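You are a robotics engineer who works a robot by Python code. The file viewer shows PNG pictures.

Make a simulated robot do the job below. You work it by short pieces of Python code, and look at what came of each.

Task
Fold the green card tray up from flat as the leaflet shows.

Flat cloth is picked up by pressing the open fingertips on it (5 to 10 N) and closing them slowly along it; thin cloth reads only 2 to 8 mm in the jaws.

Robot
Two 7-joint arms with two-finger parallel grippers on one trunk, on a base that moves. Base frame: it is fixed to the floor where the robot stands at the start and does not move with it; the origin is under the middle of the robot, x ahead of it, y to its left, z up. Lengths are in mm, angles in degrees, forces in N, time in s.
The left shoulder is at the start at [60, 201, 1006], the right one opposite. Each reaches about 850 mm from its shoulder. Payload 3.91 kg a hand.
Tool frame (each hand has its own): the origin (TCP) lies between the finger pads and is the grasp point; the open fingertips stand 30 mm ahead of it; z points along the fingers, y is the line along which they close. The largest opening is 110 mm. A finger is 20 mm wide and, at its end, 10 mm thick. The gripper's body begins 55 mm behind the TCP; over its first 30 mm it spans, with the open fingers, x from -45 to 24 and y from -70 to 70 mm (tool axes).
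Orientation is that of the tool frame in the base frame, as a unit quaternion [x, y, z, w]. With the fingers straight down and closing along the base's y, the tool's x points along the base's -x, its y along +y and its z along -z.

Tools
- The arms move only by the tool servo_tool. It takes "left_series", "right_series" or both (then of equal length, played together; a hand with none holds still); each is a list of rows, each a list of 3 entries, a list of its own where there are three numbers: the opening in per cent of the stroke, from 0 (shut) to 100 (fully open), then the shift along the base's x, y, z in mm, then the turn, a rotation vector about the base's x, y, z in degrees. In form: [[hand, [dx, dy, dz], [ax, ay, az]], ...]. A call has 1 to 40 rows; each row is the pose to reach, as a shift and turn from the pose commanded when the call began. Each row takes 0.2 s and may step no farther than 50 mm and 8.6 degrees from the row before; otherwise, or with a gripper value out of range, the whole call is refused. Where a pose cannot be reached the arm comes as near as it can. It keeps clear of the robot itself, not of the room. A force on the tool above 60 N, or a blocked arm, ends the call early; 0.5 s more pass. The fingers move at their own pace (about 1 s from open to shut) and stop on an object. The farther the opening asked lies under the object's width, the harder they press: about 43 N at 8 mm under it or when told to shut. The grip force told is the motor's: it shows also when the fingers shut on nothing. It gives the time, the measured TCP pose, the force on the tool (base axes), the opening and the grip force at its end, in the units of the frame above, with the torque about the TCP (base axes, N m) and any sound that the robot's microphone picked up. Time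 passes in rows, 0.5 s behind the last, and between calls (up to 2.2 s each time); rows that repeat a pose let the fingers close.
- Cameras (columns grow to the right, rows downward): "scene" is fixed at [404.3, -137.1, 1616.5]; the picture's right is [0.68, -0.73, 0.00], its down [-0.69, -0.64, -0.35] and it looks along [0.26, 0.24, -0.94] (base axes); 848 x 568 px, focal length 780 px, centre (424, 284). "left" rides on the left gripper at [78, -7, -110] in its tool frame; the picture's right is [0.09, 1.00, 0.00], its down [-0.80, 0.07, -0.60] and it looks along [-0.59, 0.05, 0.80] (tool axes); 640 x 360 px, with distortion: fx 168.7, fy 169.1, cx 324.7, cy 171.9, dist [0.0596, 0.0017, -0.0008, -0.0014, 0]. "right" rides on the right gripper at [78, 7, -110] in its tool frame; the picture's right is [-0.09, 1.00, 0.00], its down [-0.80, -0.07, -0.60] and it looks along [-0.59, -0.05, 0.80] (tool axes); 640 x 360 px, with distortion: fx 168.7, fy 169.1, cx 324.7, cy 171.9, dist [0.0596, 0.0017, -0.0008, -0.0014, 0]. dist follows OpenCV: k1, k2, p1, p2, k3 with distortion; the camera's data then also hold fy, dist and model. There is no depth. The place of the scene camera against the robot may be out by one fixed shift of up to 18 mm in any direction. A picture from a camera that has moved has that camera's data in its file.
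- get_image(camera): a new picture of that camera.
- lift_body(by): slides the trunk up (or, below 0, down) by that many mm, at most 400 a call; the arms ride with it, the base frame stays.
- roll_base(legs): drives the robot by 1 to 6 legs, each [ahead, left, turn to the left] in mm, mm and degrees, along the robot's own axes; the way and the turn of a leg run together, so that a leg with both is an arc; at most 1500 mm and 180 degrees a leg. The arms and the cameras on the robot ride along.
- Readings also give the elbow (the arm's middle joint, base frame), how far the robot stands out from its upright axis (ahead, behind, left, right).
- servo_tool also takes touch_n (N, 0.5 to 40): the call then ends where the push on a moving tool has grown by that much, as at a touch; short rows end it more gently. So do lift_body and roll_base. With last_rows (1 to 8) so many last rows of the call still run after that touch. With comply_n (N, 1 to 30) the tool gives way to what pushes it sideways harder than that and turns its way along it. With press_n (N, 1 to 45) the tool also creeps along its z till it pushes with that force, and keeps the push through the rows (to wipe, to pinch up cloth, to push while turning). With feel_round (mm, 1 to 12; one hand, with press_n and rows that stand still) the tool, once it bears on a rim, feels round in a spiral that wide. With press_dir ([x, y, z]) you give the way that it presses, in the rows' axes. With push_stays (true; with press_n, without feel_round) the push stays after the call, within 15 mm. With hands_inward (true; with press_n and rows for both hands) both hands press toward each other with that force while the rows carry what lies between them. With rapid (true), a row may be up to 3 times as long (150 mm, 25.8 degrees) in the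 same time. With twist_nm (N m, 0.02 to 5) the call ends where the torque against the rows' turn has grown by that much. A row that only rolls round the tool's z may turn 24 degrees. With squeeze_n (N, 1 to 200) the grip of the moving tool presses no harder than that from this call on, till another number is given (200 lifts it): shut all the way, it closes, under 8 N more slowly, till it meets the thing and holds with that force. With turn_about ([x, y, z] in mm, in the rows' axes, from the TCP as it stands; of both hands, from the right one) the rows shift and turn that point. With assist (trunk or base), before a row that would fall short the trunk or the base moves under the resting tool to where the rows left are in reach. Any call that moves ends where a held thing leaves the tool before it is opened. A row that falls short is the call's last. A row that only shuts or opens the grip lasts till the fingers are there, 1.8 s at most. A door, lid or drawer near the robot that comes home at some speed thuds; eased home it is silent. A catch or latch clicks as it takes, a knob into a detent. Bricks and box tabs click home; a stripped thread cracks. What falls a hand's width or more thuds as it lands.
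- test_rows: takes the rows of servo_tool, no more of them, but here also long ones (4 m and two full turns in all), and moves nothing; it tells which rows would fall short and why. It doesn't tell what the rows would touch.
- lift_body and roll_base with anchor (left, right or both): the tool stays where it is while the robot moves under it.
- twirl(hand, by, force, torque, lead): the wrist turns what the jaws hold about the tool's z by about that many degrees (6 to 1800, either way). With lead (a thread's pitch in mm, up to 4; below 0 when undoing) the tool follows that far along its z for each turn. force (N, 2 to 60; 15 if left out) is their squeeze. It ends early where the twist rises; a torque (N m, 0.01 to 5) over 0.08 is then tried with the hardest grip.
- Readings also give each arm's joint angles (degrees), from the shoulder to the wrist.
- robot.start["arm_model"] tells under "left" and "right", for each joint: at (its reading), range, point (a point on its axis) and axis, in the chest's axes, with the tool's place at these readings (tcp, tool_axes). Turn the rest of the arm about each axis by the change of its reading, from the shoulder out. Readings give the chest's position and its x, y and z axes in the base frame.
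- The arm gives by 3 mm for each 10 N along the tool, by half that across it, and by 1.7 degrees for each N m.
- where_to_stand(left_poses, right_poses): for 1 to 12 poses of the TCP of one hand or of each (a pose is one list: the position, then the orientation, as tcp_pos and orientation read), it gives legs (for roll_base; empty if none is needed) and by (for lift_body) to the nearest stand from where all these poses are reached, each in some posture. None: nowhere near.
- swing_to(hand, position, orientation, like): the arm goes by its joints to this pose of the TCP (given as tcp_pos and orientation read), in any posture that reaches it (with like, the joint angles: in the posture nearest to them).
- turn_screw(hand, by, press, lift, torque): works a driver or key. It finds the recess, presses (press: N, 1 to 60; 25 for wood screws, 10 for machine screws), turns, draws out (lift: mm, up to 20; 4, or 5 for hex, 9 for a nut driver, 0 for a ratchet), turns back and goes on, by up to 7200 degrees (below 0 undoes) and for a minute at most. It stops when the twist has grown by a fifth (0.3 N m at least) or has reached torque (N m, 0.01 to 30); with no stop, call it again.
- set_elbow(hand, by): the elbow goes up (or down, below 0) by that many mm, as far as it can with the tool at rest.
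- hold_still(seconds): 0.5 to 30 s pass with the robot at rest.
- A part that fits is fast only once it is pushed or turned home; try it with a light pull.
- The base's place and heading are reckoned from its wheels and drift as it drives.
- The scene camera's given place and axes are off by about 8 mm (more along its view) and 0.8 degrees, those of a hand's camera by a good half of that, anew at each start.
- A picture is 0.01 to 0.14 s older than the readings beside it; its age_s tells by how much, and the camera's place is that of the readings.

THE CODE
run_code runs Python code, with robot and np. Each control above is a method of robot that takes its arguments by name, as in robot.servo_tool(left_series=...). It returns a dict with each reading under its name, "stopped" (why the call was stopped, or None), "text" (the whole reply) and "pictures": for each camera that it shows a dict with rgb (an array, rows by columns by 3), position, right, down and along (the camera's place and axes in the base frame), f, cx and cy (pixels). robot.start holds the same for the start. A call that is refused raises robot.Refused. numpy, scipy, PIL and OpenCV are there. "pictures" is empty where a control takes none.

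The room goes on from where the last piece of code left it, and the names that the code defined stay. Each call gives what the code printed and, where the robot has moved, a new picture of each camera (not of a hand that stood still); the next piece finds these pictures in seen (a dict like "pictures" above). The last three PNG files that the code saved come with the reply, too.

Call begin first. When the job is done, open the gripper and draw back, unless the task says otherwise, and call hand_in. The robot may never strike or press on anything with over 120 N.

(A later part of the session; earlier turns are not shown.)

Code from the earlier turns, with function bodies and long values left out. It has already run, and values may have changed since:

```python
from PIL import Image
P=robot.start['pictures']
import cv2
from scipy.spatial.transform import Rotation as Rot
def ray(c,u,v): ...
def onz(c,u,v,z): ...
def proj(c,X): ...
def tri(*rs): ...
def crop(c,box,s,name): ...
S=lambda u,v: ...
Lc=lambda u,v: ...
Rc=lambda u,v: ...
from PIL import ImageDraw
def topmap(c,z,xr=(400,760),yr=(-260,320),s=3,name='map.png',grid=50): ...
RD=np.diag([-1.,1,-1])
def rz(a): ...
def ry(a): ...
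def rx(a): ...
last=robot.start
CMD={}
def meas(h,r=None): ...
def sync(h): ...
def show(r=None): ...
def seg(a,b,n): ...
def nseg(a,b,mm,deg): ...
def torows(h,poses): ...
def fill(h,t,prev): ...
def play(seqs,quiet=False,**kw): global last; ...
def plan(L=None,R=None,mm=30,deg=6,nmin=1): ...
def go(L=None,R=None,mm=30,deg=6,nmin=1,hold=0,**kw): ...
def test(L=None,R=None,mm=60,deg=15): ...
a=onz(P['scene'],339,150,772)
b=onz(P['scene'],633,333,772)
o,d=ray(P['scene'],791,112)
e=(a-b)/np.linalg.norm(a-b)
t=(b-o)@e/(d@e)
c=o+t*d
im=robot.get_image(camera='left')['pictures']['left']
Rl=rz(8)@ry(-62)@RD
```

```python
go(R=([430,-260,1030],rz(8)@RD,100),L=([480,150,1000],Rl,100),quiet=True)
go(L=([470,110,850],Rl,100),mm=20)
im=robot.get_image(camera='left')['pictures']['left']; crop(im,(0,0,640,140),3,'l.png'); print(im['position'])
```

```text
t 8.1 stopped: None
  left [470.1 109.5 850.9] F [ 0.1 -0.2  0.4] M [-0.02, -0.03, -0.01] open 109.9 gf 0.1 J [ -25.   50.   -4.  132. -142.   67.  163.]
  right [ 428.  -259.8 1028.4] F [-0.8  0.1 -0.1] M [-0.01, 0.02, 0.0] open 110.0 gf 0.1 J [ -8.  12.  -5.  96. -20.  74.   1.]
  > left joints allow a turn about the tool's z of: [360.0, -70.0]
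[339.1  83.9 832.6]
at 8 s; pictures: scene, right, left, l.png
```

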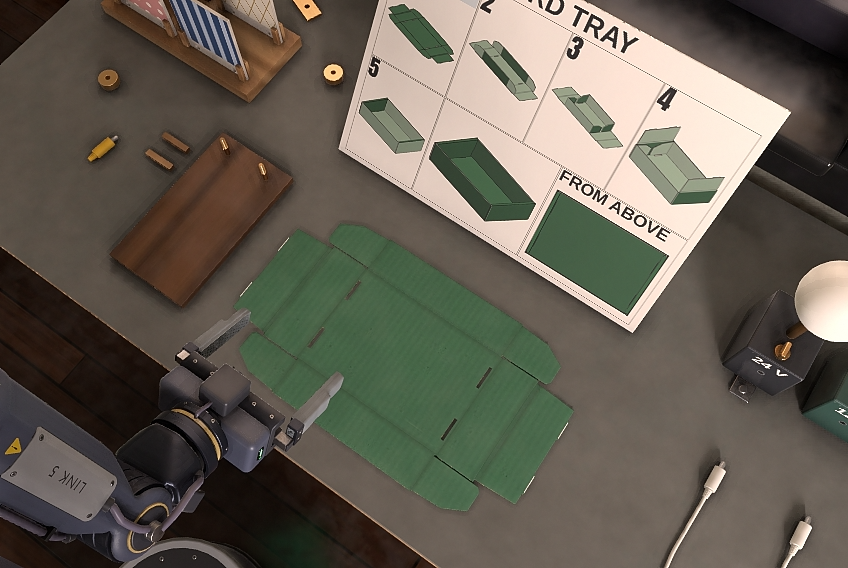

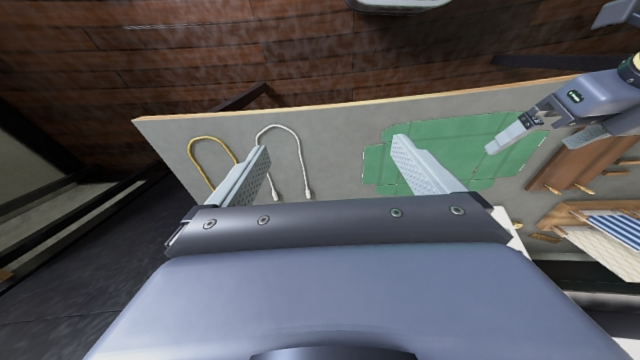

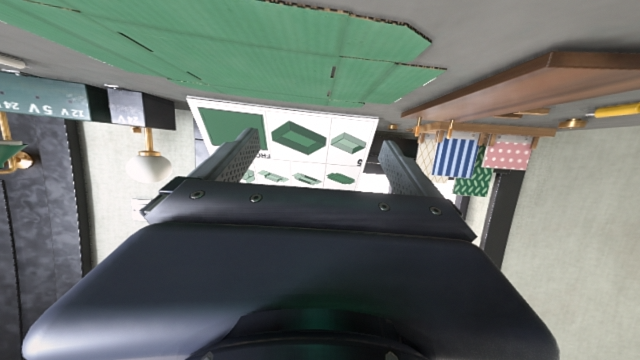

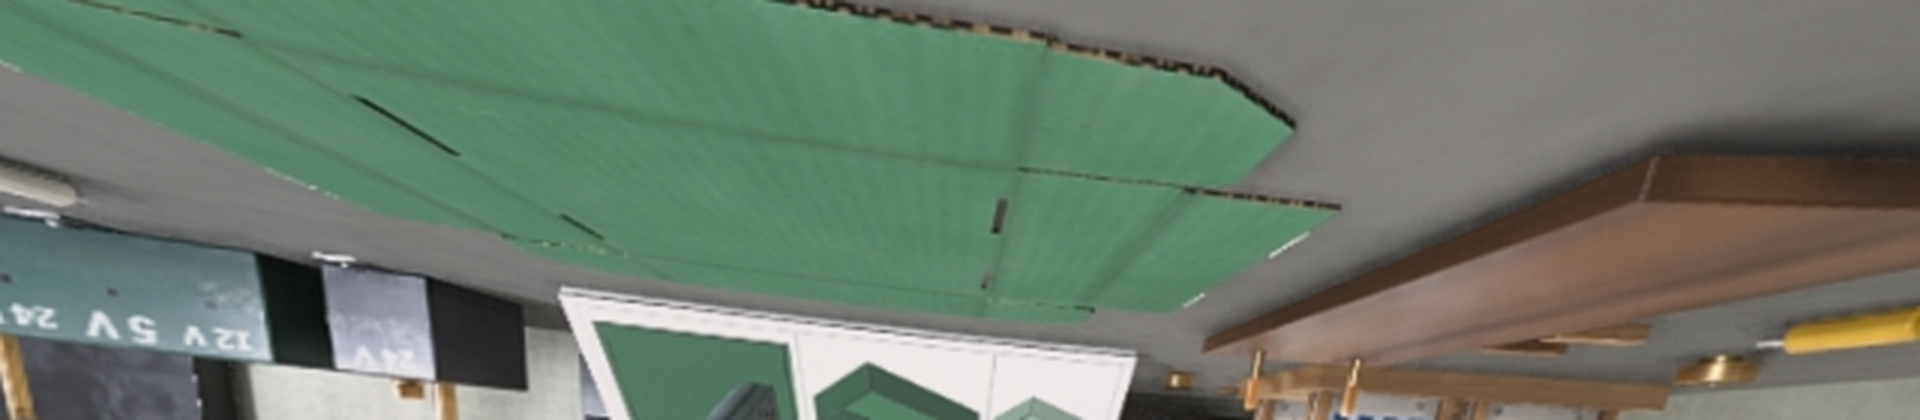

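```python
go(L=([470,110,815],Rl,100),mm=10)
im=robot.get_image(camera='left')['pictures']['left']; print(im['position'])
I=Image.fromarray(im['rgb']).crop((0,0,640,140)).rotate(180); I.resize((1920,420),Image.LANCZOS).save('l.png')
I=Image.fromarray(im['rgb']).crop((260,40,500,130)).rotate(180); I.resize((1920,720),Image.LANCZOS).save('l2.png')
low1=im
```

```text
t 9.3 stopped: None
  left [470.  110.6 816.1] F [ 0.2 -0.4 -0.2] M [0.0, 0.01, -0.03] open 109.9 gf 0.0 J [ -16.   57.    2.  131. -146.   74.  162.]
  right [ 428.  -259.8 1028.3] F [0.  0.2 0.2] M [-0.02, 0.0, 0.03] open 110.0 gf 0.0 J [ -8.  12.  -5.  96. -20.  74.   1.]
  > left joints allow a turn about the tool's z of: [360.0, -60.0]
[338.9  85.2 798.3]
at 9 s; pictures: scene, left, l.png, l2.png
```

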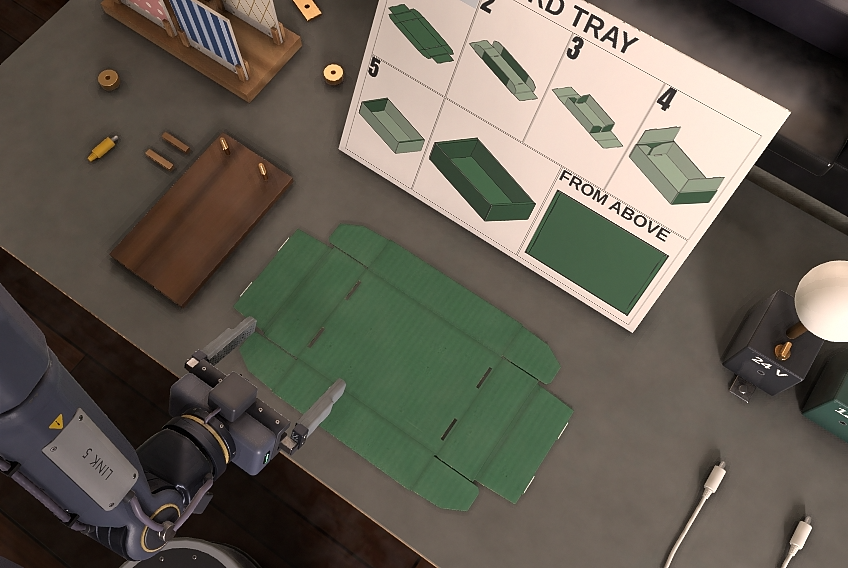

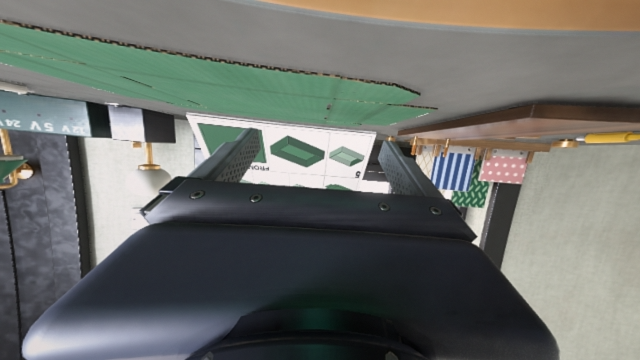

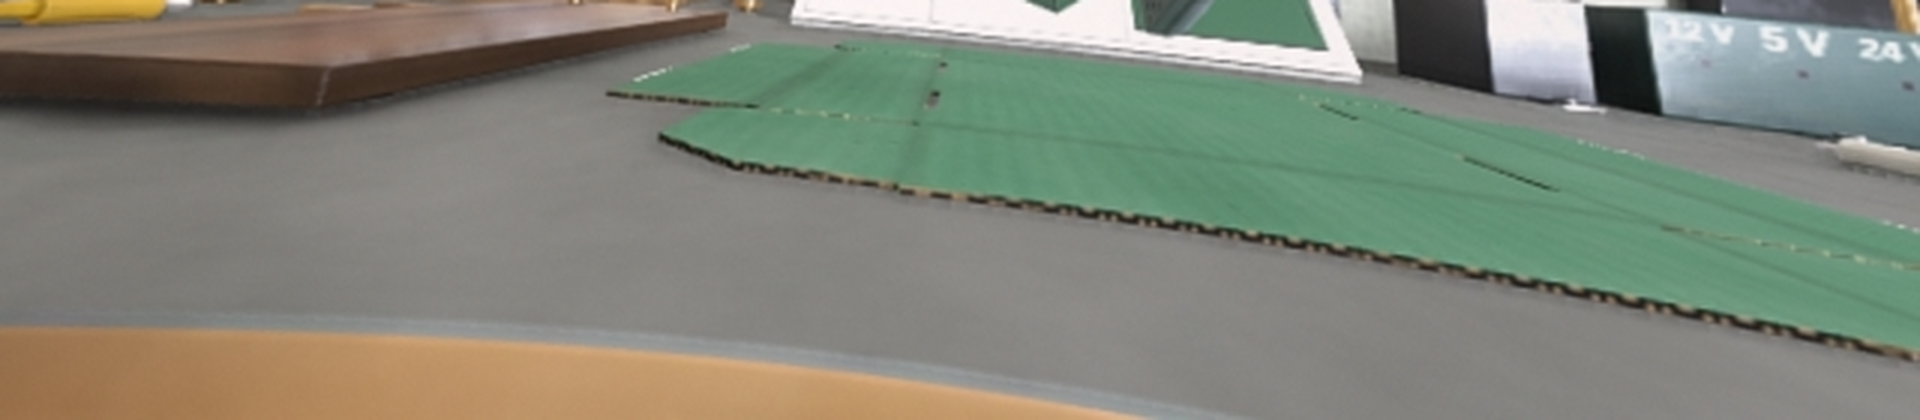

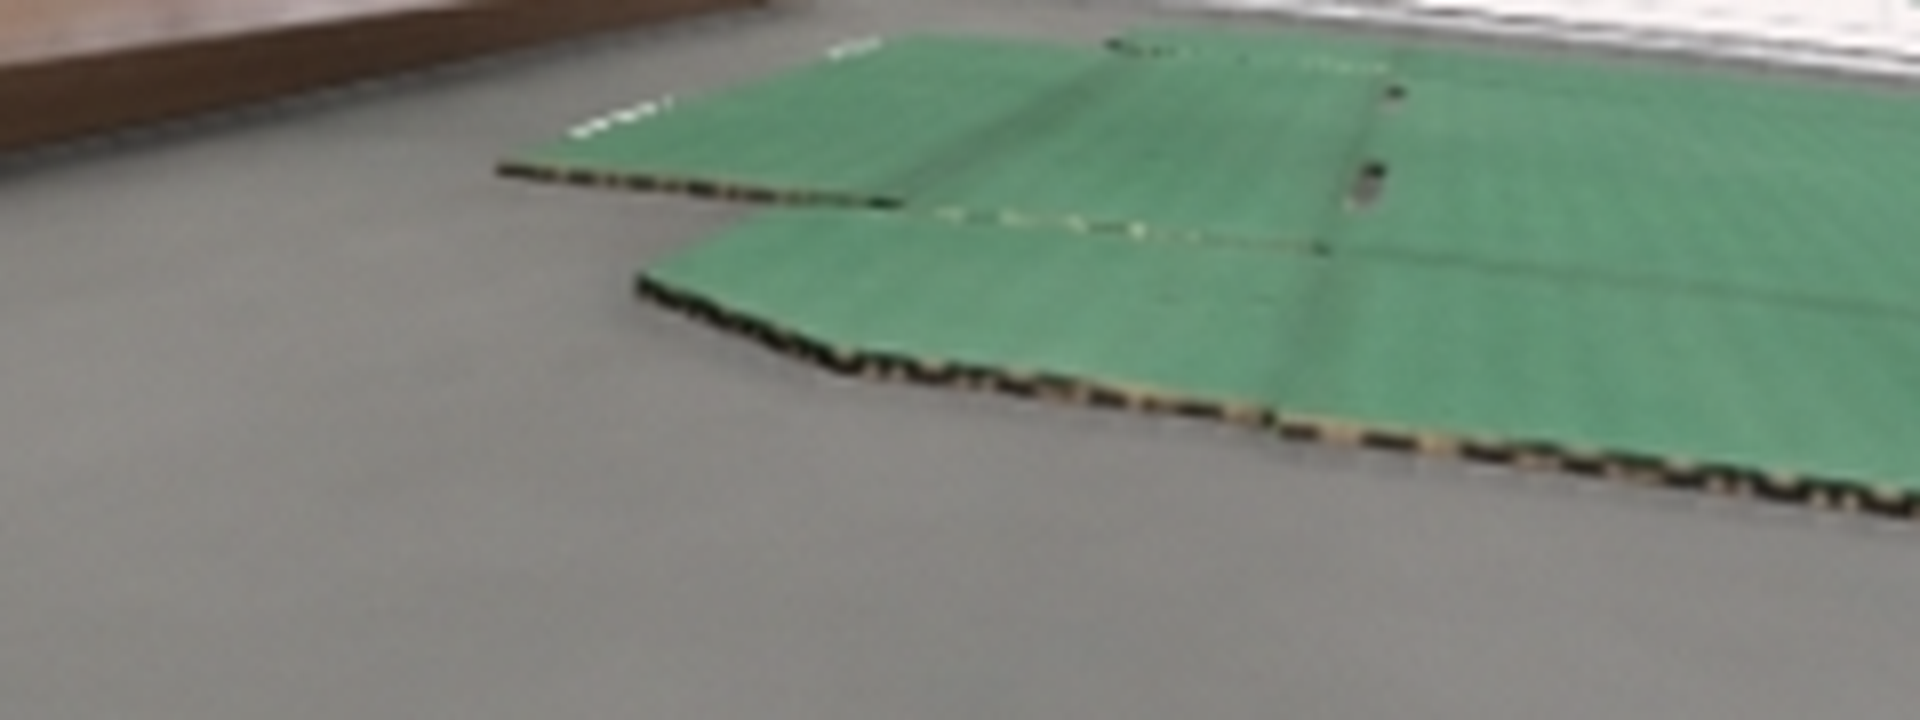

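```python
go(L=[([480,150,1000],Rl,100),([600,170,1030],rz(8)@ry(-45)@RD,100),([520,170,1000],rz(8)@RD,0)],quiet=True)
go(L=([440,200,860],rz(8)@RD,0))
```

```text
t 15.4 stopped: None
  left [439.6 200.5 860.8] F [-0.4  0.   0.4] M [-0.01, 0.0, -0.02] open 0.0 gf 33.0 J [  5.  31.  10. 108. -35.  48.  37.]
  right [ 428.1 -259.3 1029.4] F [ 0.8  0.  -0.9] M [-0.01, -0.02, -0.02] open 110.0 gf 0.0 J [ -8.  12.  -5.  96. -20.  74.   1.]
  > left joints allow a turn about the tool's z of: [230.0, -220.0]
at 15 s; pictures: scene, left
```

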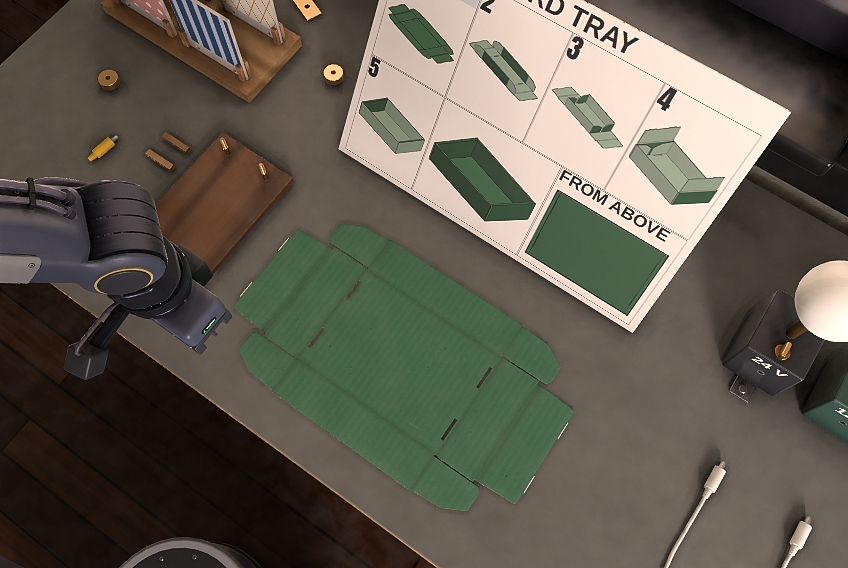

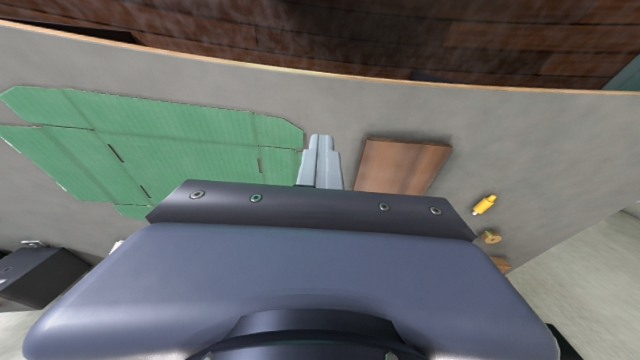

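```python
go(L=([440,212,815],None,0),R=([500,-200,900],None,0),quiet=True)
go(R=([500,-190,815],None,0),quiet=True)
go(L=([440,212,790],),mm=1.5,touch_n=3)
robot.hold_still(seconds=0.5); 
go(L=(),hold=3)
go(R=([500,-190,790],),mm=1.5,touch_n=3)
go(R=(),hold=3)
```

```text
t 22.1 stopped: None
  left [439.8 213.2 790.2] F [-0.6  0.  -0.5] M [0.01, 0.0, -0.02] open 0.0 gf 33.3 J [  6.  40.   5. 109. -40.  38.  39.]
  right [ 499.1 -190.1  814.5] F [ 0.5 -0.1  0.4] M [0.03, -0.01, 0.03] open 0.1 gf 32.8 J [ -7.  44.  -7.  96. -22.  44.  11.]
  > left joints allow a turn about the tool's z of: [230.0, -220.0]
t 24.0 stopped: None
  left [439.8 212.8 789.8] F [-0.2  0.3  0.8] M [-0.01, 0.0, -0.02] open 0.0 gf 33.4 J [  6.  40.   5. 109. -40.  38.  39.]
  right [ 499.1 -190.1  814.6] F [0.4 0.3 0.5] M [0.03, -0.01, -0.01] open 0.1 gf 33.1 J [ -7.  44.  -7.  96. -22.  44.  11.]
  > left joints allow a turn about the tool's z of: [230.0, -220.0]
t 28.3 stopped: None
  left [439.9 212.7 789.8] F [-0.8  0.8  0.3] M [0.0, 0.01, 0.02] open 0.0 gf 32.5 J [  6.  40.   5. 109. -40.  38.  39.]
  right [ 498.6 -189.4  791. ] F [0.1 0.3 0.1] M [0.03, 0.02, 0.0] open 0.1 gf 33.5 J [ -6.  46.  -7.  96. -23.  41.  11.]
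  > right joints allow a turn about the tool's z of: [220.0, -210.0]
t 29.2 stopped: None
  left [439.9 212.7 789.8] F [-0.4 -0.2  0.5] M [0.0, 0.03, 0.03] open 0.0 gf 33.1 J [  6.  40.   5. 109. -40.  38.  39.]
  right [ 498.6 -189.4  791. ] F [-0.6 -0.4 -0.3] M [0.05, -0.01, 0.0] open 0.1 gf 32.7 J [ -6.  46.  -7.  96. -23.  41.  11.]
  > right joints allow a turn about the tool's z of: [220.0, -210.0]
at 29 s; pictures: scene, right, left
```

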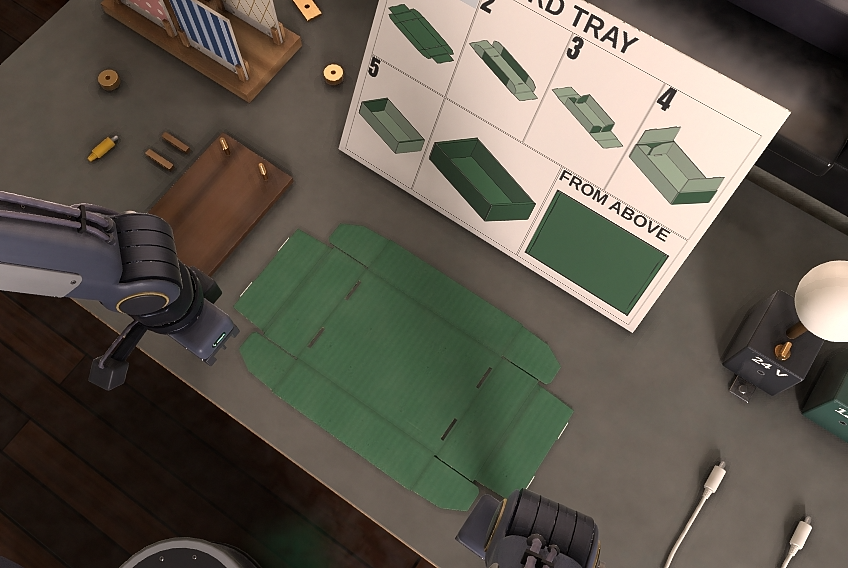

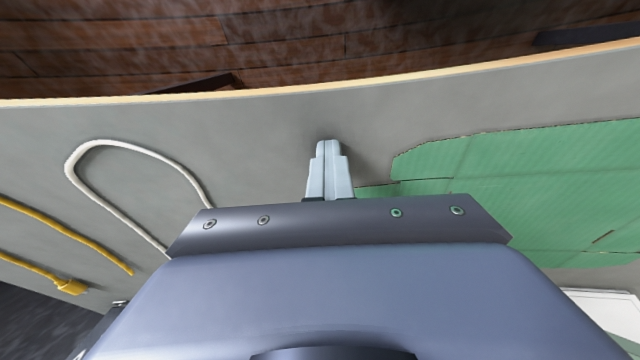

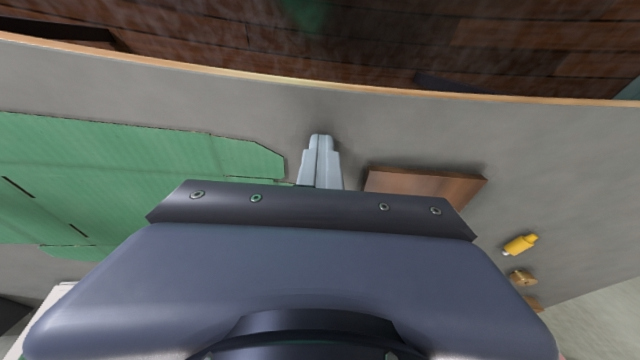

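```python
go(L=([440,212,770],),mm=1,touch_n=3)
go(L=(),hold=3)
go(R=([500,-190,770],),mm=1,touch_n=3)
go(R=(),hold=3)
```

```text
t 30.5 stopped: stopped in row 4 (left hand): the force on the tool changed by as much as was asked; the commanded pose now lies on the row's line, as far along as the tool got
  left [439.8 211.4 790.5] F [ 0.3  0.2 -0.5] M [0.0, 0.02, 0.01] open 0.0 gf 32.9 J [  6.  40.   5. 109. -40.  38.  39.]
  right [ 498.6 -189.4  791. ] F [ 0.1  0.2 -0.8] M [0.02, 0.01, -0.02] open 0.1 gf 32.6 J [ -6.  46.  -7.  96. -23.  41.  11.]
  > left joints allow a turn about the tool's z of: [230.0, -220.0]
  > stopped in row 4 (left hand): the force on the tool changed by as much as was asked; the commanded pose now lies on the row's line, as far along as the tool got
t 31.3 stopped: None
  left [439.8 211.8 790.3] F [-0.5 -1.6  1.7] M [-0.05, 0.02, 0.0] open 0.0 gf 33.1 J [  6.  40.   5. 109. -40.  38.  39.]
  right [ 498.5 -189.6  791. ] F [ 0.3 -0.9  0.4] M [0.01, 0.0, -0.01] open 0.1 gf 33.6 J [ -6.  46.  -7.  96. -23.  41.  11.]
  > left joints allow a turn about the tool's z of: [230.0, -220.0]
t 32.5 stopped: stopped in row 3 (right hand): the force on the tool changed by as much as was asked; the commanded pose now lies on the row's line, as far along as the tool got
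  left [439.5 212.8 791.1] F [ 0.1 -1.   2.1] M [-0.01, 0.04, 0.0] open 0.0 gf 33.4 J [  6.  40.   5. 109. -40.  38.  39.]
  right [ 498.8 -188.6  791.2] F [0.3 0.5 0.4] M [-0.01, 0.02, 0.0] open 0.1 gf 33.1 J [ -6.  47.  -7.  96. -23.  40.  11.]
  > right joints allow a turn about the tool's z of: [220.0, -210.0]
  > stopped in row 3 (right hand): the force on the tool changed by as much as was asked; the commanded pose now lies on the row's line, as far along as the tool got
t 33.3 stopped: None
  left [439.5 212.8 791.1] F [-0.3 -1.   1.4] M [0.04, 0.03, 0.02] open 0.0 gf 33.4 J [  6.  40.   5. 109. -40.  38.  39.]
  right [ 498.9 -188.6  791.2] F [-0.5 -0.1  1.7] M [0.03, 0.02, -0.03] open 0.1 gf 33.6 J [ -6.  47.  -7.  96. -23.  40.  11.]
  > right joints allow a turn about the tool's z of: [220.0, -210.0]
at 33 s; pictures: scene
```

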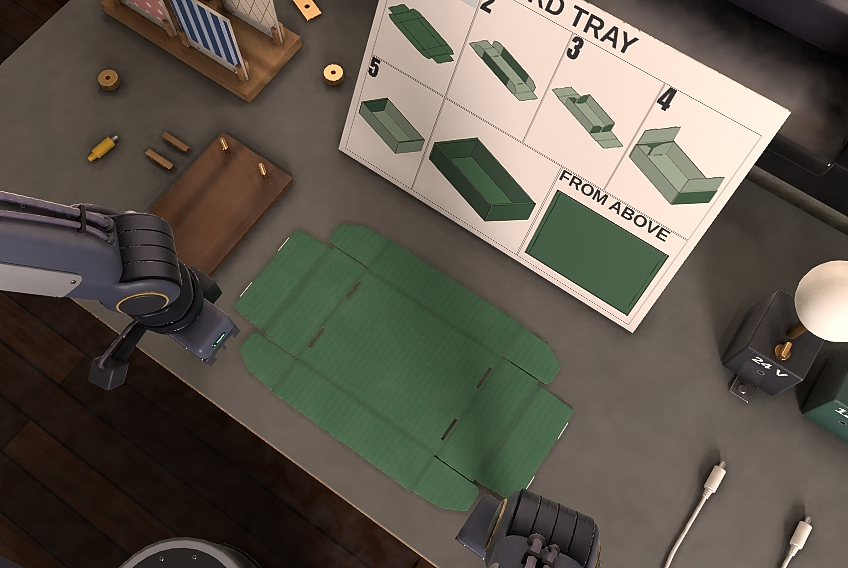

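```python
ZT=760.5
go(L=([440,212,900],),R=([500,-190,900],),quiet=True)
go(R=([470,-260,950],),quiet=True)
views=[]
def snap(h):
    r=robot.get_image(camera=h); c=r['pictures'][h]; c['hand']=h; views.append(c); return c
for p,yaw,tl in [([600,60,900],8,0),([620,130,860],8,0),([620,-10,860],8,0),([560,60,860],8,-15),([640,60,960],8,12),([610,30,880],-25,0),([610,80,880],40,0)]:
    go(L=(p,rz(yaw)@ry(tl)@RD,0),quiet=True,hold=1); snap('left')
go(L=([470,300,950],rz(8)@RD,0),quiet=True)
for p,yaw,tl in [([600,30,900],8,0),([620,110,860],8,0),([620,-30,860],8,0),([560,30,860],8,-15),([640,30,960],8,12),([610,10,880],-25,0),([610,60,880],40,0)]:
    go(R=(p,rz(yaw)@ry(tl)@RD,0),quiet=True,hold=1); snap('right')
go(R=([470,-280,950],rz(8)@RD,0))
W=Image.new('RGB',(1920,1000))
for i,c in enumerate(views): W.paste(Image.fromarray(c['rgb'][:200]),((i%3)*640,(i//3)*200))
W.save('views.png')
```

```text
t 68.3 stopped: None
  left [468.9 301.3 947.2] F [ 0.6 -1.1 -0.4] M [0.0, -0.01, 0.02] open 0.0 gf 32.7 J [ 12.  22.   7.  95. -26.  63.  14.]
  right [ 453.7 -280.5  931.6] F [-0.3  0.1 -0.6] M [0.0, -0.04, -0.04] open 0.1 gf 33.1 J [  0.  20.  -6. 103. -21.  53.  -2.]
  > right joints allow a turn about the tool's z of: [240.0, -180.0]
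at 68 s; pictures: scene, right, left, views.png
```

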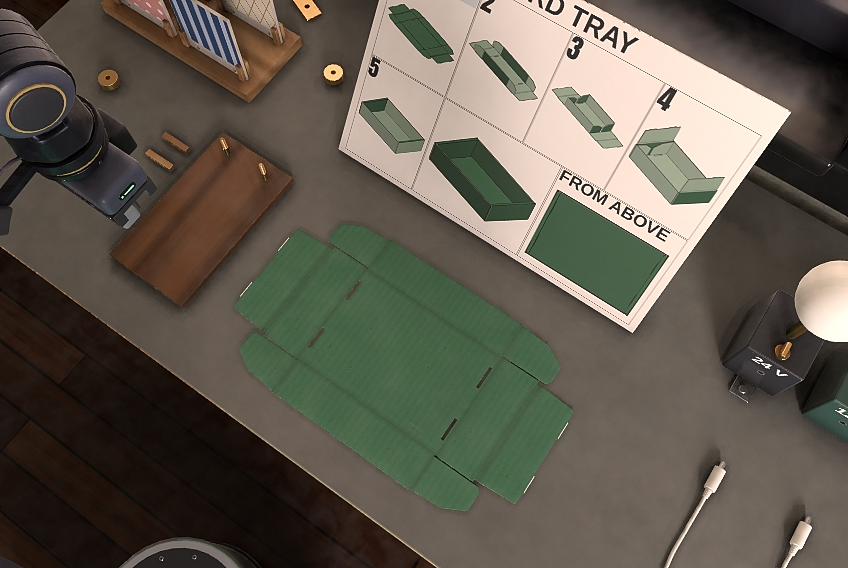

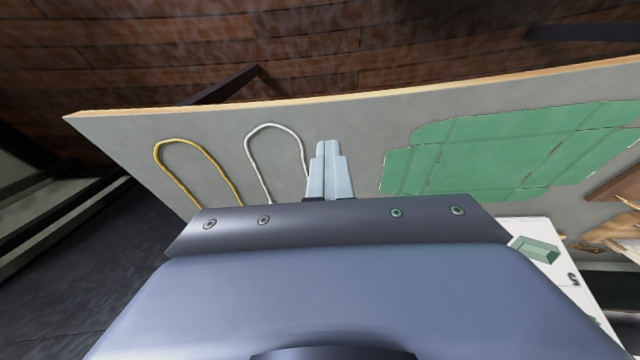

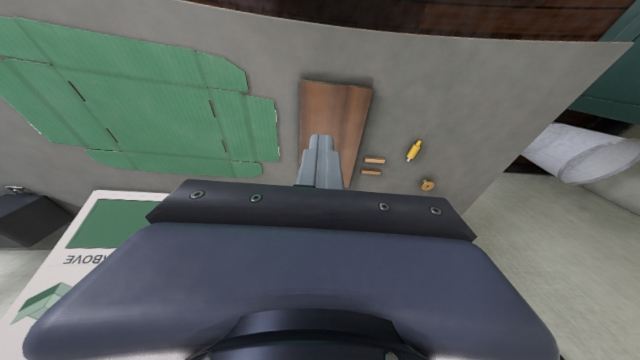

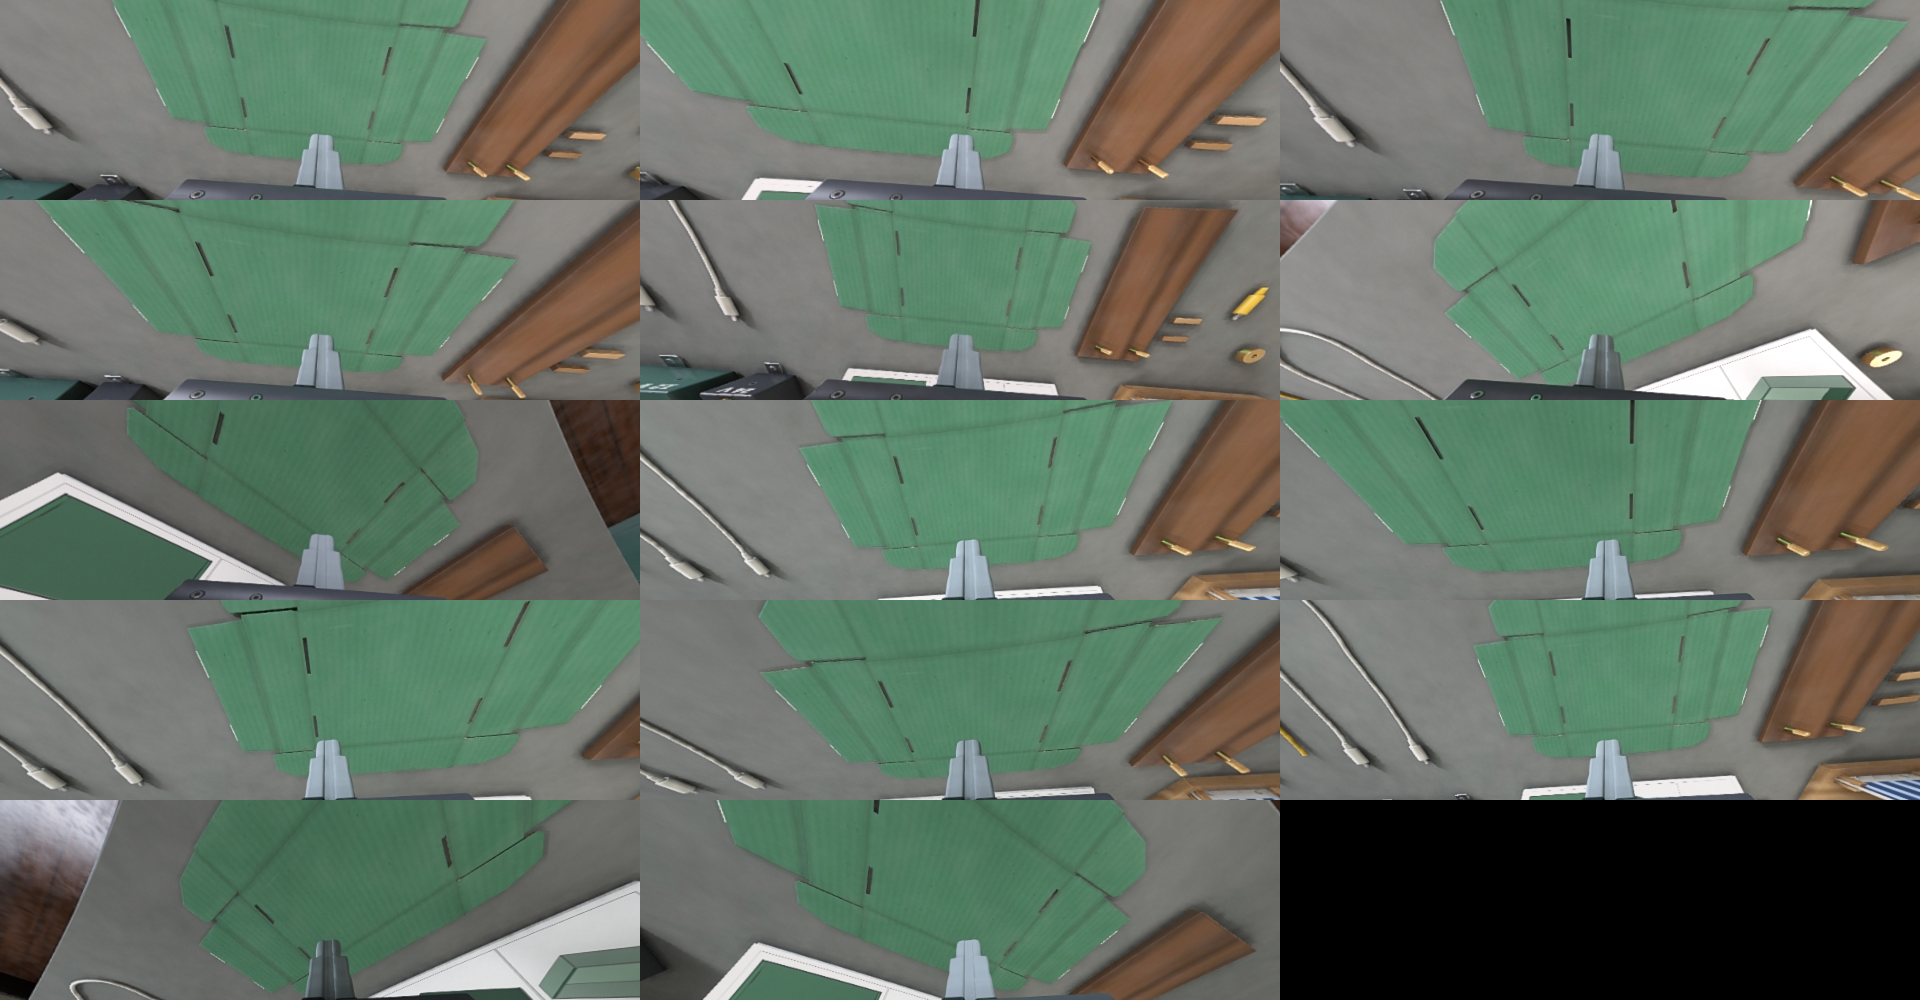

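```python
for c in views: print(c['hand'],c['position'])
print(last['text'])
def play(seqs,quiet=False,**kw):
    global last
    n=len(next(iter(seqs.values())))
    for i in range(0,n,40):
        args={h+'_series':torows(h,s[i:i+40]) for h,s in seqs.items()}
        last=robot.servo_tool(**args,**kw)
        for h,s in seqs.items():
            CMD[h]=[x.copy() if hasattr(x,'copy') else x for x in s[i:i+40][-1]]
        bad=False
        for h in seqs:
            p,R=meas(h); F=np.linalg.norm(last[h+'_ft_force'])
            e=np.linalg.norm(p-CMD[h][0]); ea=np.degrees(np.linalg.norm(Rot.from_matrix(R@CMD[h][1].T).as_rotvec()))
            if not last['stopped'] and 'press_n' not in kw and (e>2.8+0.35*F or ea>2.5):
                print('!! off',h,p-CMD[h][0],round(ea,1),'F',F); sync(h); bad=True
        if last['stopped'] or 'press_n' in kw or 'comply_n' in kw:
            for h in seqs: sync(h)
        if bad or last['stopped']:
            show(); return last
    if not quiet: show()
    else:
        for l in last['text'].split('\n'):
            if not l.startswith(('left','right','t:','trunk','robot x','stands','chest')): print('  >',l)
    return last
sync('right');sync('left')
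```

```text
left [ 524.    44.8 1008.7]
left [544.5 116.  966.3]
left [544.1 -27.3 966.9]
left [458.9  40.6 943.9]
left [ 585.5   45.8 1078.1]
left [531.7  58.3 984.6]
left [551.2  25.5 984.5]
right [ 521.3   26.9 1010.4]
right [539.6 105.4 967.8]
right [537.8 -36.7 968.3]
right [454.1  20.6 944.3]
right [ 561.3   26.4 1061.9]
right [517.2  50.  964.6]
right [521.5   8.4 965.8]
t: 68.3
left_tcp_pos: [468.9, 301.3, 947.2]
left_orientation: [-0.068, 0.998, 0.0, 0.007]
left_ft_force: [0.6, -1.1, -0.4]
left_moment: [0.0, -0.01, 0.02]
left_opening: 0.0
left_grip_force: 32.7
left_joint angles: [11.6, 22.3, 7.2, 94.6, -25.6, 62.9, 14.5]
left_elbow: [184.9, 334.8, 1293.2]
right_tcp_pos: [453.7, -280.5, 931.6]
right_orientation: [-0.07, 0.997, 0.004, 0.037]
right_ft_force: [-0.3, 0.1, -0.6]
right_moment: [0.0, -0.04, -0.04]
right_opening: 0.1
right_grip_force: 33.1
right_joint angles: [0.2, 19.9, -5.8, 102.7, -21.2, 52.9, -2.1]
right_elbow: [170.9, -311.3, 1306.2]
right joints allow a turn about the tool's z of: [240.0, -180.0]
trunk travel left (down, up): [-450.0, 140.0]
robot x, y, heading: [-0.7, 3.1, 0.0]
stands out: [515.0, 287.0, 398.0, 373.0]
chest position: [2.5, -0.1, 1006.8]
chest axes: [[1.0, 0.0, -0.0018], [0.0, 1.0, -0.0001], [0.0018, 0.0001, 1.0]]
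at 68 s; pictures: none, as the robot has not moved
```

```python
def rect(c,z,xr,yr,s):
    xs=np.arange(xr[1],xr[0],-1/s); ys=np.arange(yr[1],yr[0],-1/s)
    Y,X=np.meshgrid(ys,xs)
    uv=proj(c,np.c_[X.ravel(),Y.ravel(),np.full(X.size,z)]).astype(np.float32)
    out=cv2.remap(c['rgb'],uv[:,0].reshape(X.shape),uv[:,1].reshape(X.shape),cv2.INTER_CUBIC,borderValue=(255,0,255))
    return out,X,Y
sc0=seen['scene']
W=Image.new('RGB',(1880,1120))
for i,c in enumerate(views+[sc0]):
    o,_,_=rect(c,762,(430,710),(-190,280),1); W.paste(Image.fromarray(o),((i%4)*470,(i//4)*280))
W.save('views.png')
```

```text
at 68 s; pictures: views.png
```

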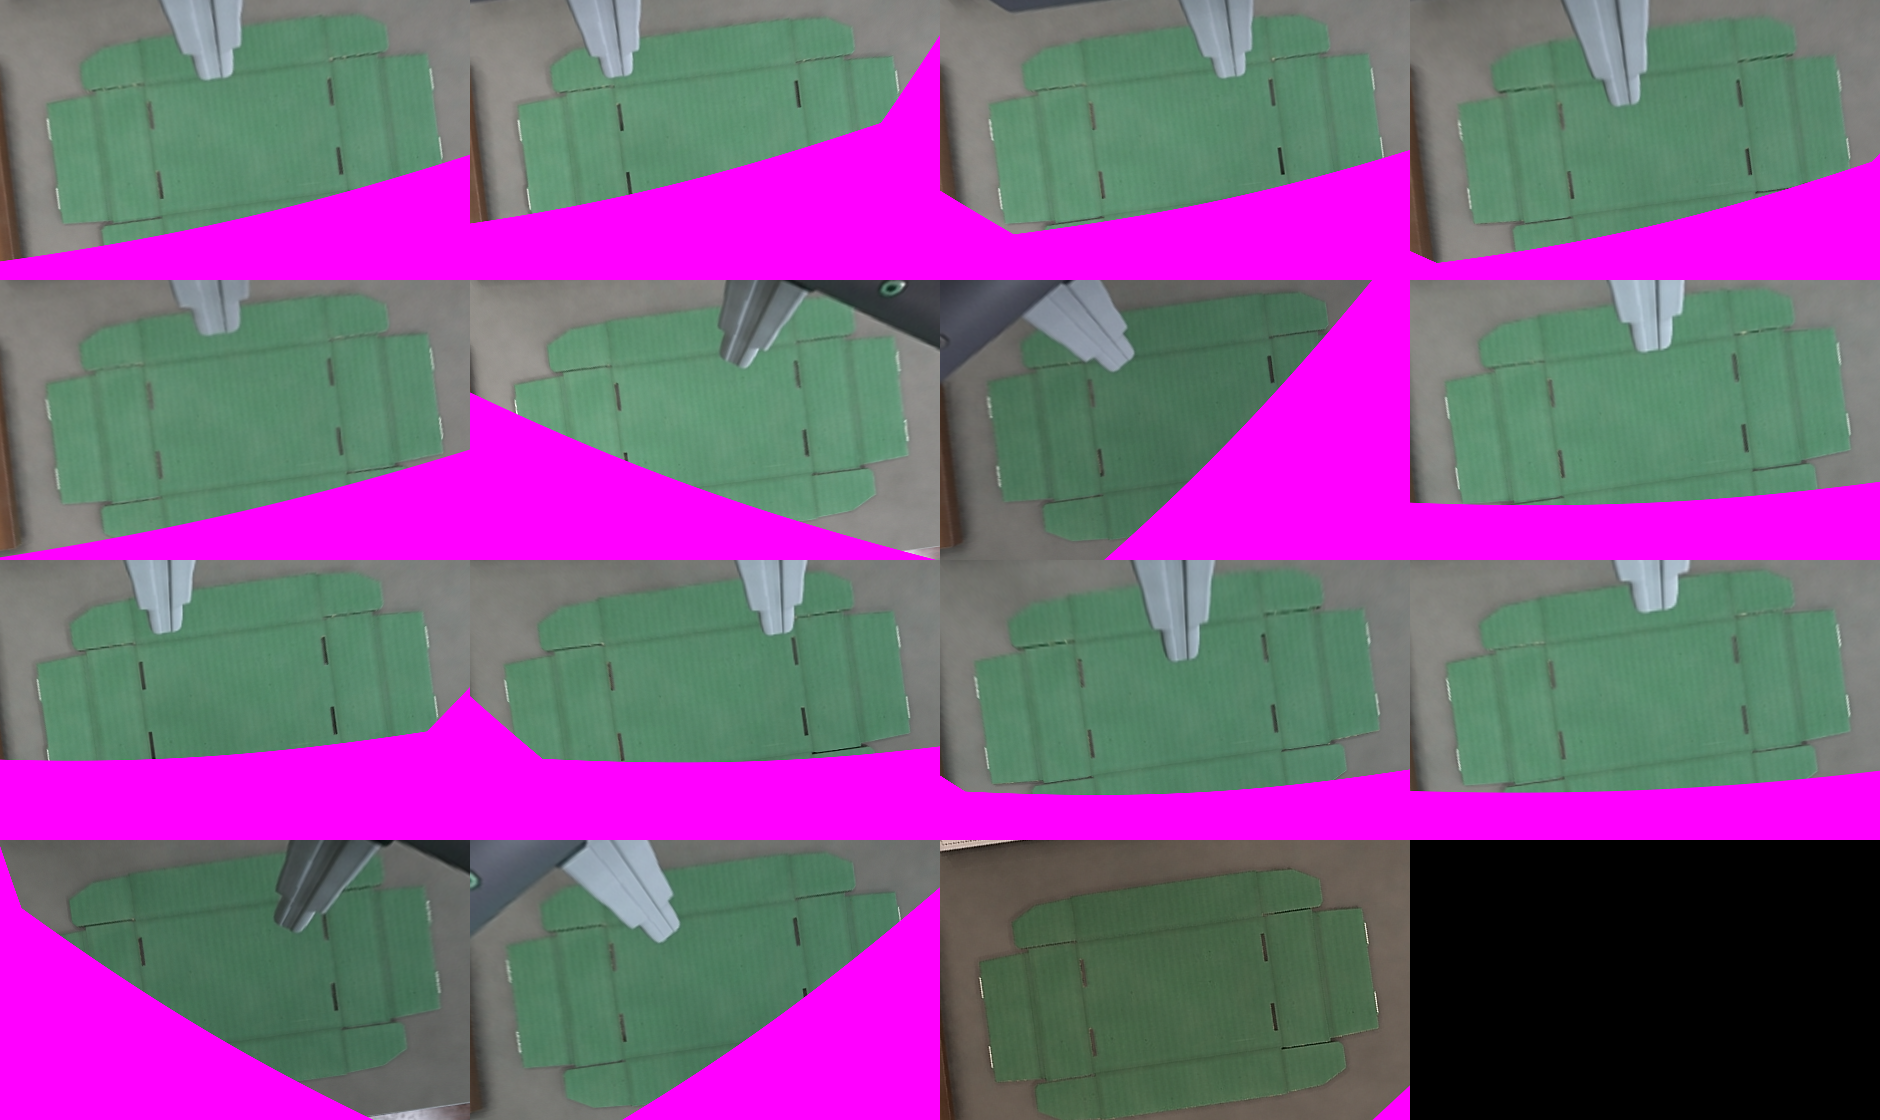

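```python
from scipy import ndimage as ndi
from scipy.optimize import least_squares
F0={'sfl':(595,130),'snl':(525,120),'sfr':(618,-51),'snr':(549,-60),'tfl':(581,232),'tnl':(511,223),'tfr':(631,-151),'tnr':(562,-161)}
obs=[]
allv=views+[sc0]
for i,c in enumerate(allv):
    for k,(x,y) in F0.items():
        if c.get('hand')!='left': y=y+(8 if k[2]=='l' else 6); 
        if 'hand' not in c: x-=13
        o,X,Y=rect(c,762,(x-24,x+24),(y-11,y+11),3); o=o.astype(float)
        if ((o[...,0]>240)&(o[...,1]<20)).mean()>0.01: continue
        g=o[...,1]-(o[...,0]+o[...,2])/2
        if k[0]=='s':
            m=np.median(g); w=np.clip(m*0.7-g,0,None)
        else:
            l=o.min(2); m=np.percentile(l,70); w=np.clip(l-(m+0.35*(l.max()-m)),0,None)
        lab,n=ndi.label(ndi.binary_dilation(w>0,iterations=3))
        if n==0: continue
        j=1+np.argmax(ndi.sum(w,lab,range(1,n+1))); mk=(lab==j)&(w>0)
        ex=X[mk].max()-X[mk].min(); ey=Y[mk].max()-Y[mk].min()
        if not(16<ex<33 and ey<10): print('skip',i,k,ex,ey); continue
        xc=(X[mk].max()+X[mk].min())/2; A=np.polyfit(X[mk],Y[mk],1,w=np.sqrt(w[mk])); yc=np.polyval(A,xc)
        obs.append((i,k,proj(c,[xc,yc,762])[0]))
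print(len(obs))
def corr(c,p):
    B=np.c_[c['right'],c['down'],c['along']]
    B2=B@Rot.from_rotvec(np.radians(p[3:6])).as_matrix()
    d=dict(c); d['position']=c['position']+B@p[:3]; d['right'],d['down'],d['along']=B2.T
    return d
keys=list(F0)
def unpack(x): return {'left':x[0:6],'right':x[6:12],'scene':x[12:18]},x[18:].reshape(-1,3)
def res(x):
    C,X=unpack(x); r=[]
    cs=[corr(c,C[c.get('hand','scene')]) for c in allv]
    for i,k,uv in obs: r+=list((proj(cs[i],X[keys.index(k)])[0]-uv)/0.7)
    r+=list(x[0:3]/3)+list(x[3:6]/.5)+list(x[6:9]/3)+list(x[9:12]/.5)+list(x[12:15]/10)+list(x[15:18]/.6)
    r+=list((X[:4,2]-761.5)/1.0)
    return np.array(r)
x0=np.r_[np.zeros(18),np.array([[*F0[k],762] for k in keys]).ravel()]
s=least_squares(res,x0,loss='soft_l1'); CAL,X=unpack(s.x)
print(CAL); print(dict(zip(keys,X))); r=res(s.x)[:2*len(obs)].reshape(-1,2)*.7; print(np.sqrt((r**2).mean()),np.abs(r).max())
for i in range(len(allv)): print(i,[ (k,r[j].round(1).tolist()) for j,(ii,k,_) in enumerate(obs) if ii==i])
```

```text
skip 2 snr 1.6666666666668561 7.666666666666728
skip 6 tfl 11.00000000000125 4.000000000000114
skip 12 sfr 31.666666666670267 15.333333333333442
89
{'left': array([ 2.7,  5.4, -1.8,  0.1, -0.1, -0.2]), 'right': array([-4. ,  1.3,  1.6,  0.2, -0.3,  0.2]), 'scene': array([ 7. , -6.4, -1.8,  0.3,  0.6,  0.3])}
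{'sfl': array([597.5, 133.4, 762.8]), 'snl': array([527.8, 124.2, 762.5]), 'sfr': array([621.9, -49.1, 761.9]), 'snr': array([552.2, -58.2, 762.5]), 'tfl': array([582.8, 234.4, 764.9]), 'tnl': array([513.9, 225.5, 764.6]), 'tfr': array([ 635.7, -151.7,  762.7]), 'tnr': array([ 565.6, -160.8,  763.2])}
0.5454327650211691 1.9424253592525247
0 [('sfl', [0.1, -0.3]), ('snl', [-0.0, 0.0]), ('sfr', [0.3, -0.6]), ('snr', [0.4, -0.1]), ('tfl', [0.1, -0.6]), ('tnl', [-0.3, 0.2]), ('tfr', [0.4, -0.3])]
1 [('sfl', [0.1, 1.0]), ('sfr', [-0.2, 0.9]), ('tfl', [0.1, 0.5])]
2 [('sfl', [0.4, 0.1]), ('snl', [0.2, 0.4]), ('sfr', [0.4, -0.3]), ('tfl', [1.1, 0.2]), ('tfr', [0.6, 0.0])]
3 [('sfl', [0.2, -0.4]), ('snl', [0.0, -0.3]), ('sfr', [0.0, -0.5]), ('snr', [0.0, -0.5]), ('tfl', [-0.1, 0.1]), ('tnl', [-0.3, 0.3]), ('tfr', [-0.4, -0.6])]
4 [('sfl', [0.1, -0.2]), ('snl', [-0.1, -0.0]), ('sfr', [0.0, -0.1]), ('snr', [-0.0, -0.1]), ('tfl', [-0.0, -0.4]), ('tnl', [-0.0, -0.1]), ('tfr', [-0.2, -0.2]), ('tnr', [-0.1, 0.1])]
5 [('sfl', [-1.2, 0.4]), ('sfr', [-0.4, 0.6]), ('snr', [-0.5, 1.4]), ('tfr', [-0.1, 0.7]), ('tnr', [-0.2, 1.3])]
6 [('sfl', [0.1, -0.5]), ('snl', [-0.3, -0.4]), ('tnl', [-0.1, -0.3])]
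7 [('sfl', [0.2, -1.0]), ('snl', [0.2, -1.0]), ('sfr', [0.1, -1.0]), ('snr', [0.2, -0.9]), ('tfl', [0.2, -1.2]), ('tnl', [0.4, -1.2]), ('tfr', [0.1, -0.8]), ('tnr', [0.1, -1.1])]
8 [('sfl', [-0.2, 1.3]), ('sfr', [-0.1, 1.2]), ('tfl', [-0.4, 0.2]), ('tfr', [-0.4, 1.6])]
9 [('sfl', [-0.7, 0.9]), ('sfr', [0.0, 0.7]), ('snr', [0.2, 1.9]), ('tfl', [-0.5, 1.1]), ('tfr', [0.6, 1.2]), ('tnr', [0.8, 1.8])]
10 [('sfl', [0.1, -0.7]), ('snl', [-0.2, -0.6]), ('sfr', [-0.2, -0.6]), ('snr', [-0.3, -0.7]), ('tfl', [-0.0, -0.3]), ('tnl', [0.0, -0.5]), ('tfr', [-0.5, -0.3]), ('tnr', [-1.1, -0.4])]
11 [('sfl', [0.3, -0.0]), ('snl', [0.2, 0.6]), ('sfr', [0.4, 0.1]), ('snr', [0.5, 0.5]), ('tfl', [0.2, 0.0]), ('tnl', [0.3, 0.3]), ('tfr', [0.7, 0.5]), ('tnr', [0.6, 0.4])]
12 [('sfl', [0.1, -0.6]), ('snr', [0.0, 0.1]), ('tfr', [-0.6, -0.5]), ('tnr', [-0.4, -0.0])]
13 [('sfl', [-0.2, 0.1]), ('snl', [-0.8, 0.5]), ('sfr', [0.1, 0.0]), ('tfl', [0.1, 0.0]), ('tnl', [-0.4, 0.4])]
14 [('sfl', [-0.2, -0.2]), ('snl', [-0.2, -0.1]), ('sfr', [0.1, 0.3]), ('snr', [0.1, -0.0]), ('tfl', [-0.0, 0.2]), ('tnl', [0.2, -0.1]), ('tfr', [0.2, -0.1]), ('tnr', [-0.3, 0.1])]
at 68 s; pictures: none, as the robot has not moved
```

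```python
def cam(name,pics=None):
    c=(pics or seen)[name]; return corr(c,CAL[name])
def grab(name):
    return corr(robot.get_image(camera=name)['pictures'][name],CAL[name])
W=Image.new('RGB',(1600,900))
for j,h in enumerate(('left','right')):
    c=cam(h); p,R=meas(h)
    # plane x_tool=10, y across, z down
    s=10; ys=np.arange(-40,40,1/s); zs=np.arange(-50,40,1/s); Yt,Zt=np.meshgrid(ys,zs)
    Xw=p+np.c_[np.full(Yt.size,10),Yt.ravel(),Zt.ravel()]@R.T
    uv=proj(c,Xw).astype(np.float32)
    o=cv2.remap(c['rgb'],uv[:,0].reshape(Yt.shape),uv[:,1].reshape(Yt.shape),cv2.INTER_CUBIC)
    I=Image.fromarray(o); d=ImageDraw.Draw(I)
    for y in range(-30,31,10):
        for z in range(-40,31,10):
            u,v=(y+40)*s,(z+50)*s; d.ellipse((u-2,v-2,u+2,v+2),fill=(255,0,0)); 
            if y==-30:d.text((5,v),str(z),fill=(255,255,0))
    W.paste(I,(j*800,0))
W.save('fing.png')
Xs=np.array([X[i] for i in range(4)])
C0=Xs.mean(0); ev=(Xs[0]+Xs[1]-Xs[2]-Xs[3]); TH0=np.degrees(np.arctan2(-ev[0],ev[1])); print(C0,TH0)
TC=np.array([C0[0],C0[1],ZT]); TH=TH0
def T(u,v,w): return TC+rz(TH)@np.array([u,v,w],float)
def Ti(p): return rz(TH).T@(np.array(p,float)-TC)
def tmap(c,w=2,ur=(-140,140),vr=(-230,230),s=4,name='map.png',grid=20):
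    us=np.arange(ur[1],ur[0],-1/s); vs=np.arange(vr[1],vr[0],-1/s); V,U=np.meshgrid(vs,us)
    Xw=TC+np.c_[U.ravel(),V.ravel(),np.full(U.size,w)]@rz(TH).T
    uv=proj(c,Xw).astype(np.float32)
    o=cv2.remap(c['rgb'],uv[:,0].reshape(U.shape),uv[:,1].reshape(U.shape),cv2.INTER_CUBIC)
    I=Image.fromarray(o); d=ImageDraw.Draw(I)
    for u in range(-400,401,grid):
        d.text((2,(ur[1]-u)*s-5),str(u),fill=(255,255,0))
        for v in range(-400,401,grid):
            a,b=(vr[1]-v)*s,(ur[1]-u)*s; d.ellipse((a-1,b-1,a+1,b+1),fill=(255,255,0))
    for v in range(-400,401,grid): d.text(((vr[1]-v)*s-8,2),str(v),fill=(255,255,0))
    if name: I.save(name)
    return I
tmap(cam('scene'))
```

```text
[574.8  37.6 762.4] 7.623795598532224
at 68 s; pictures: fing.png, map.png
```

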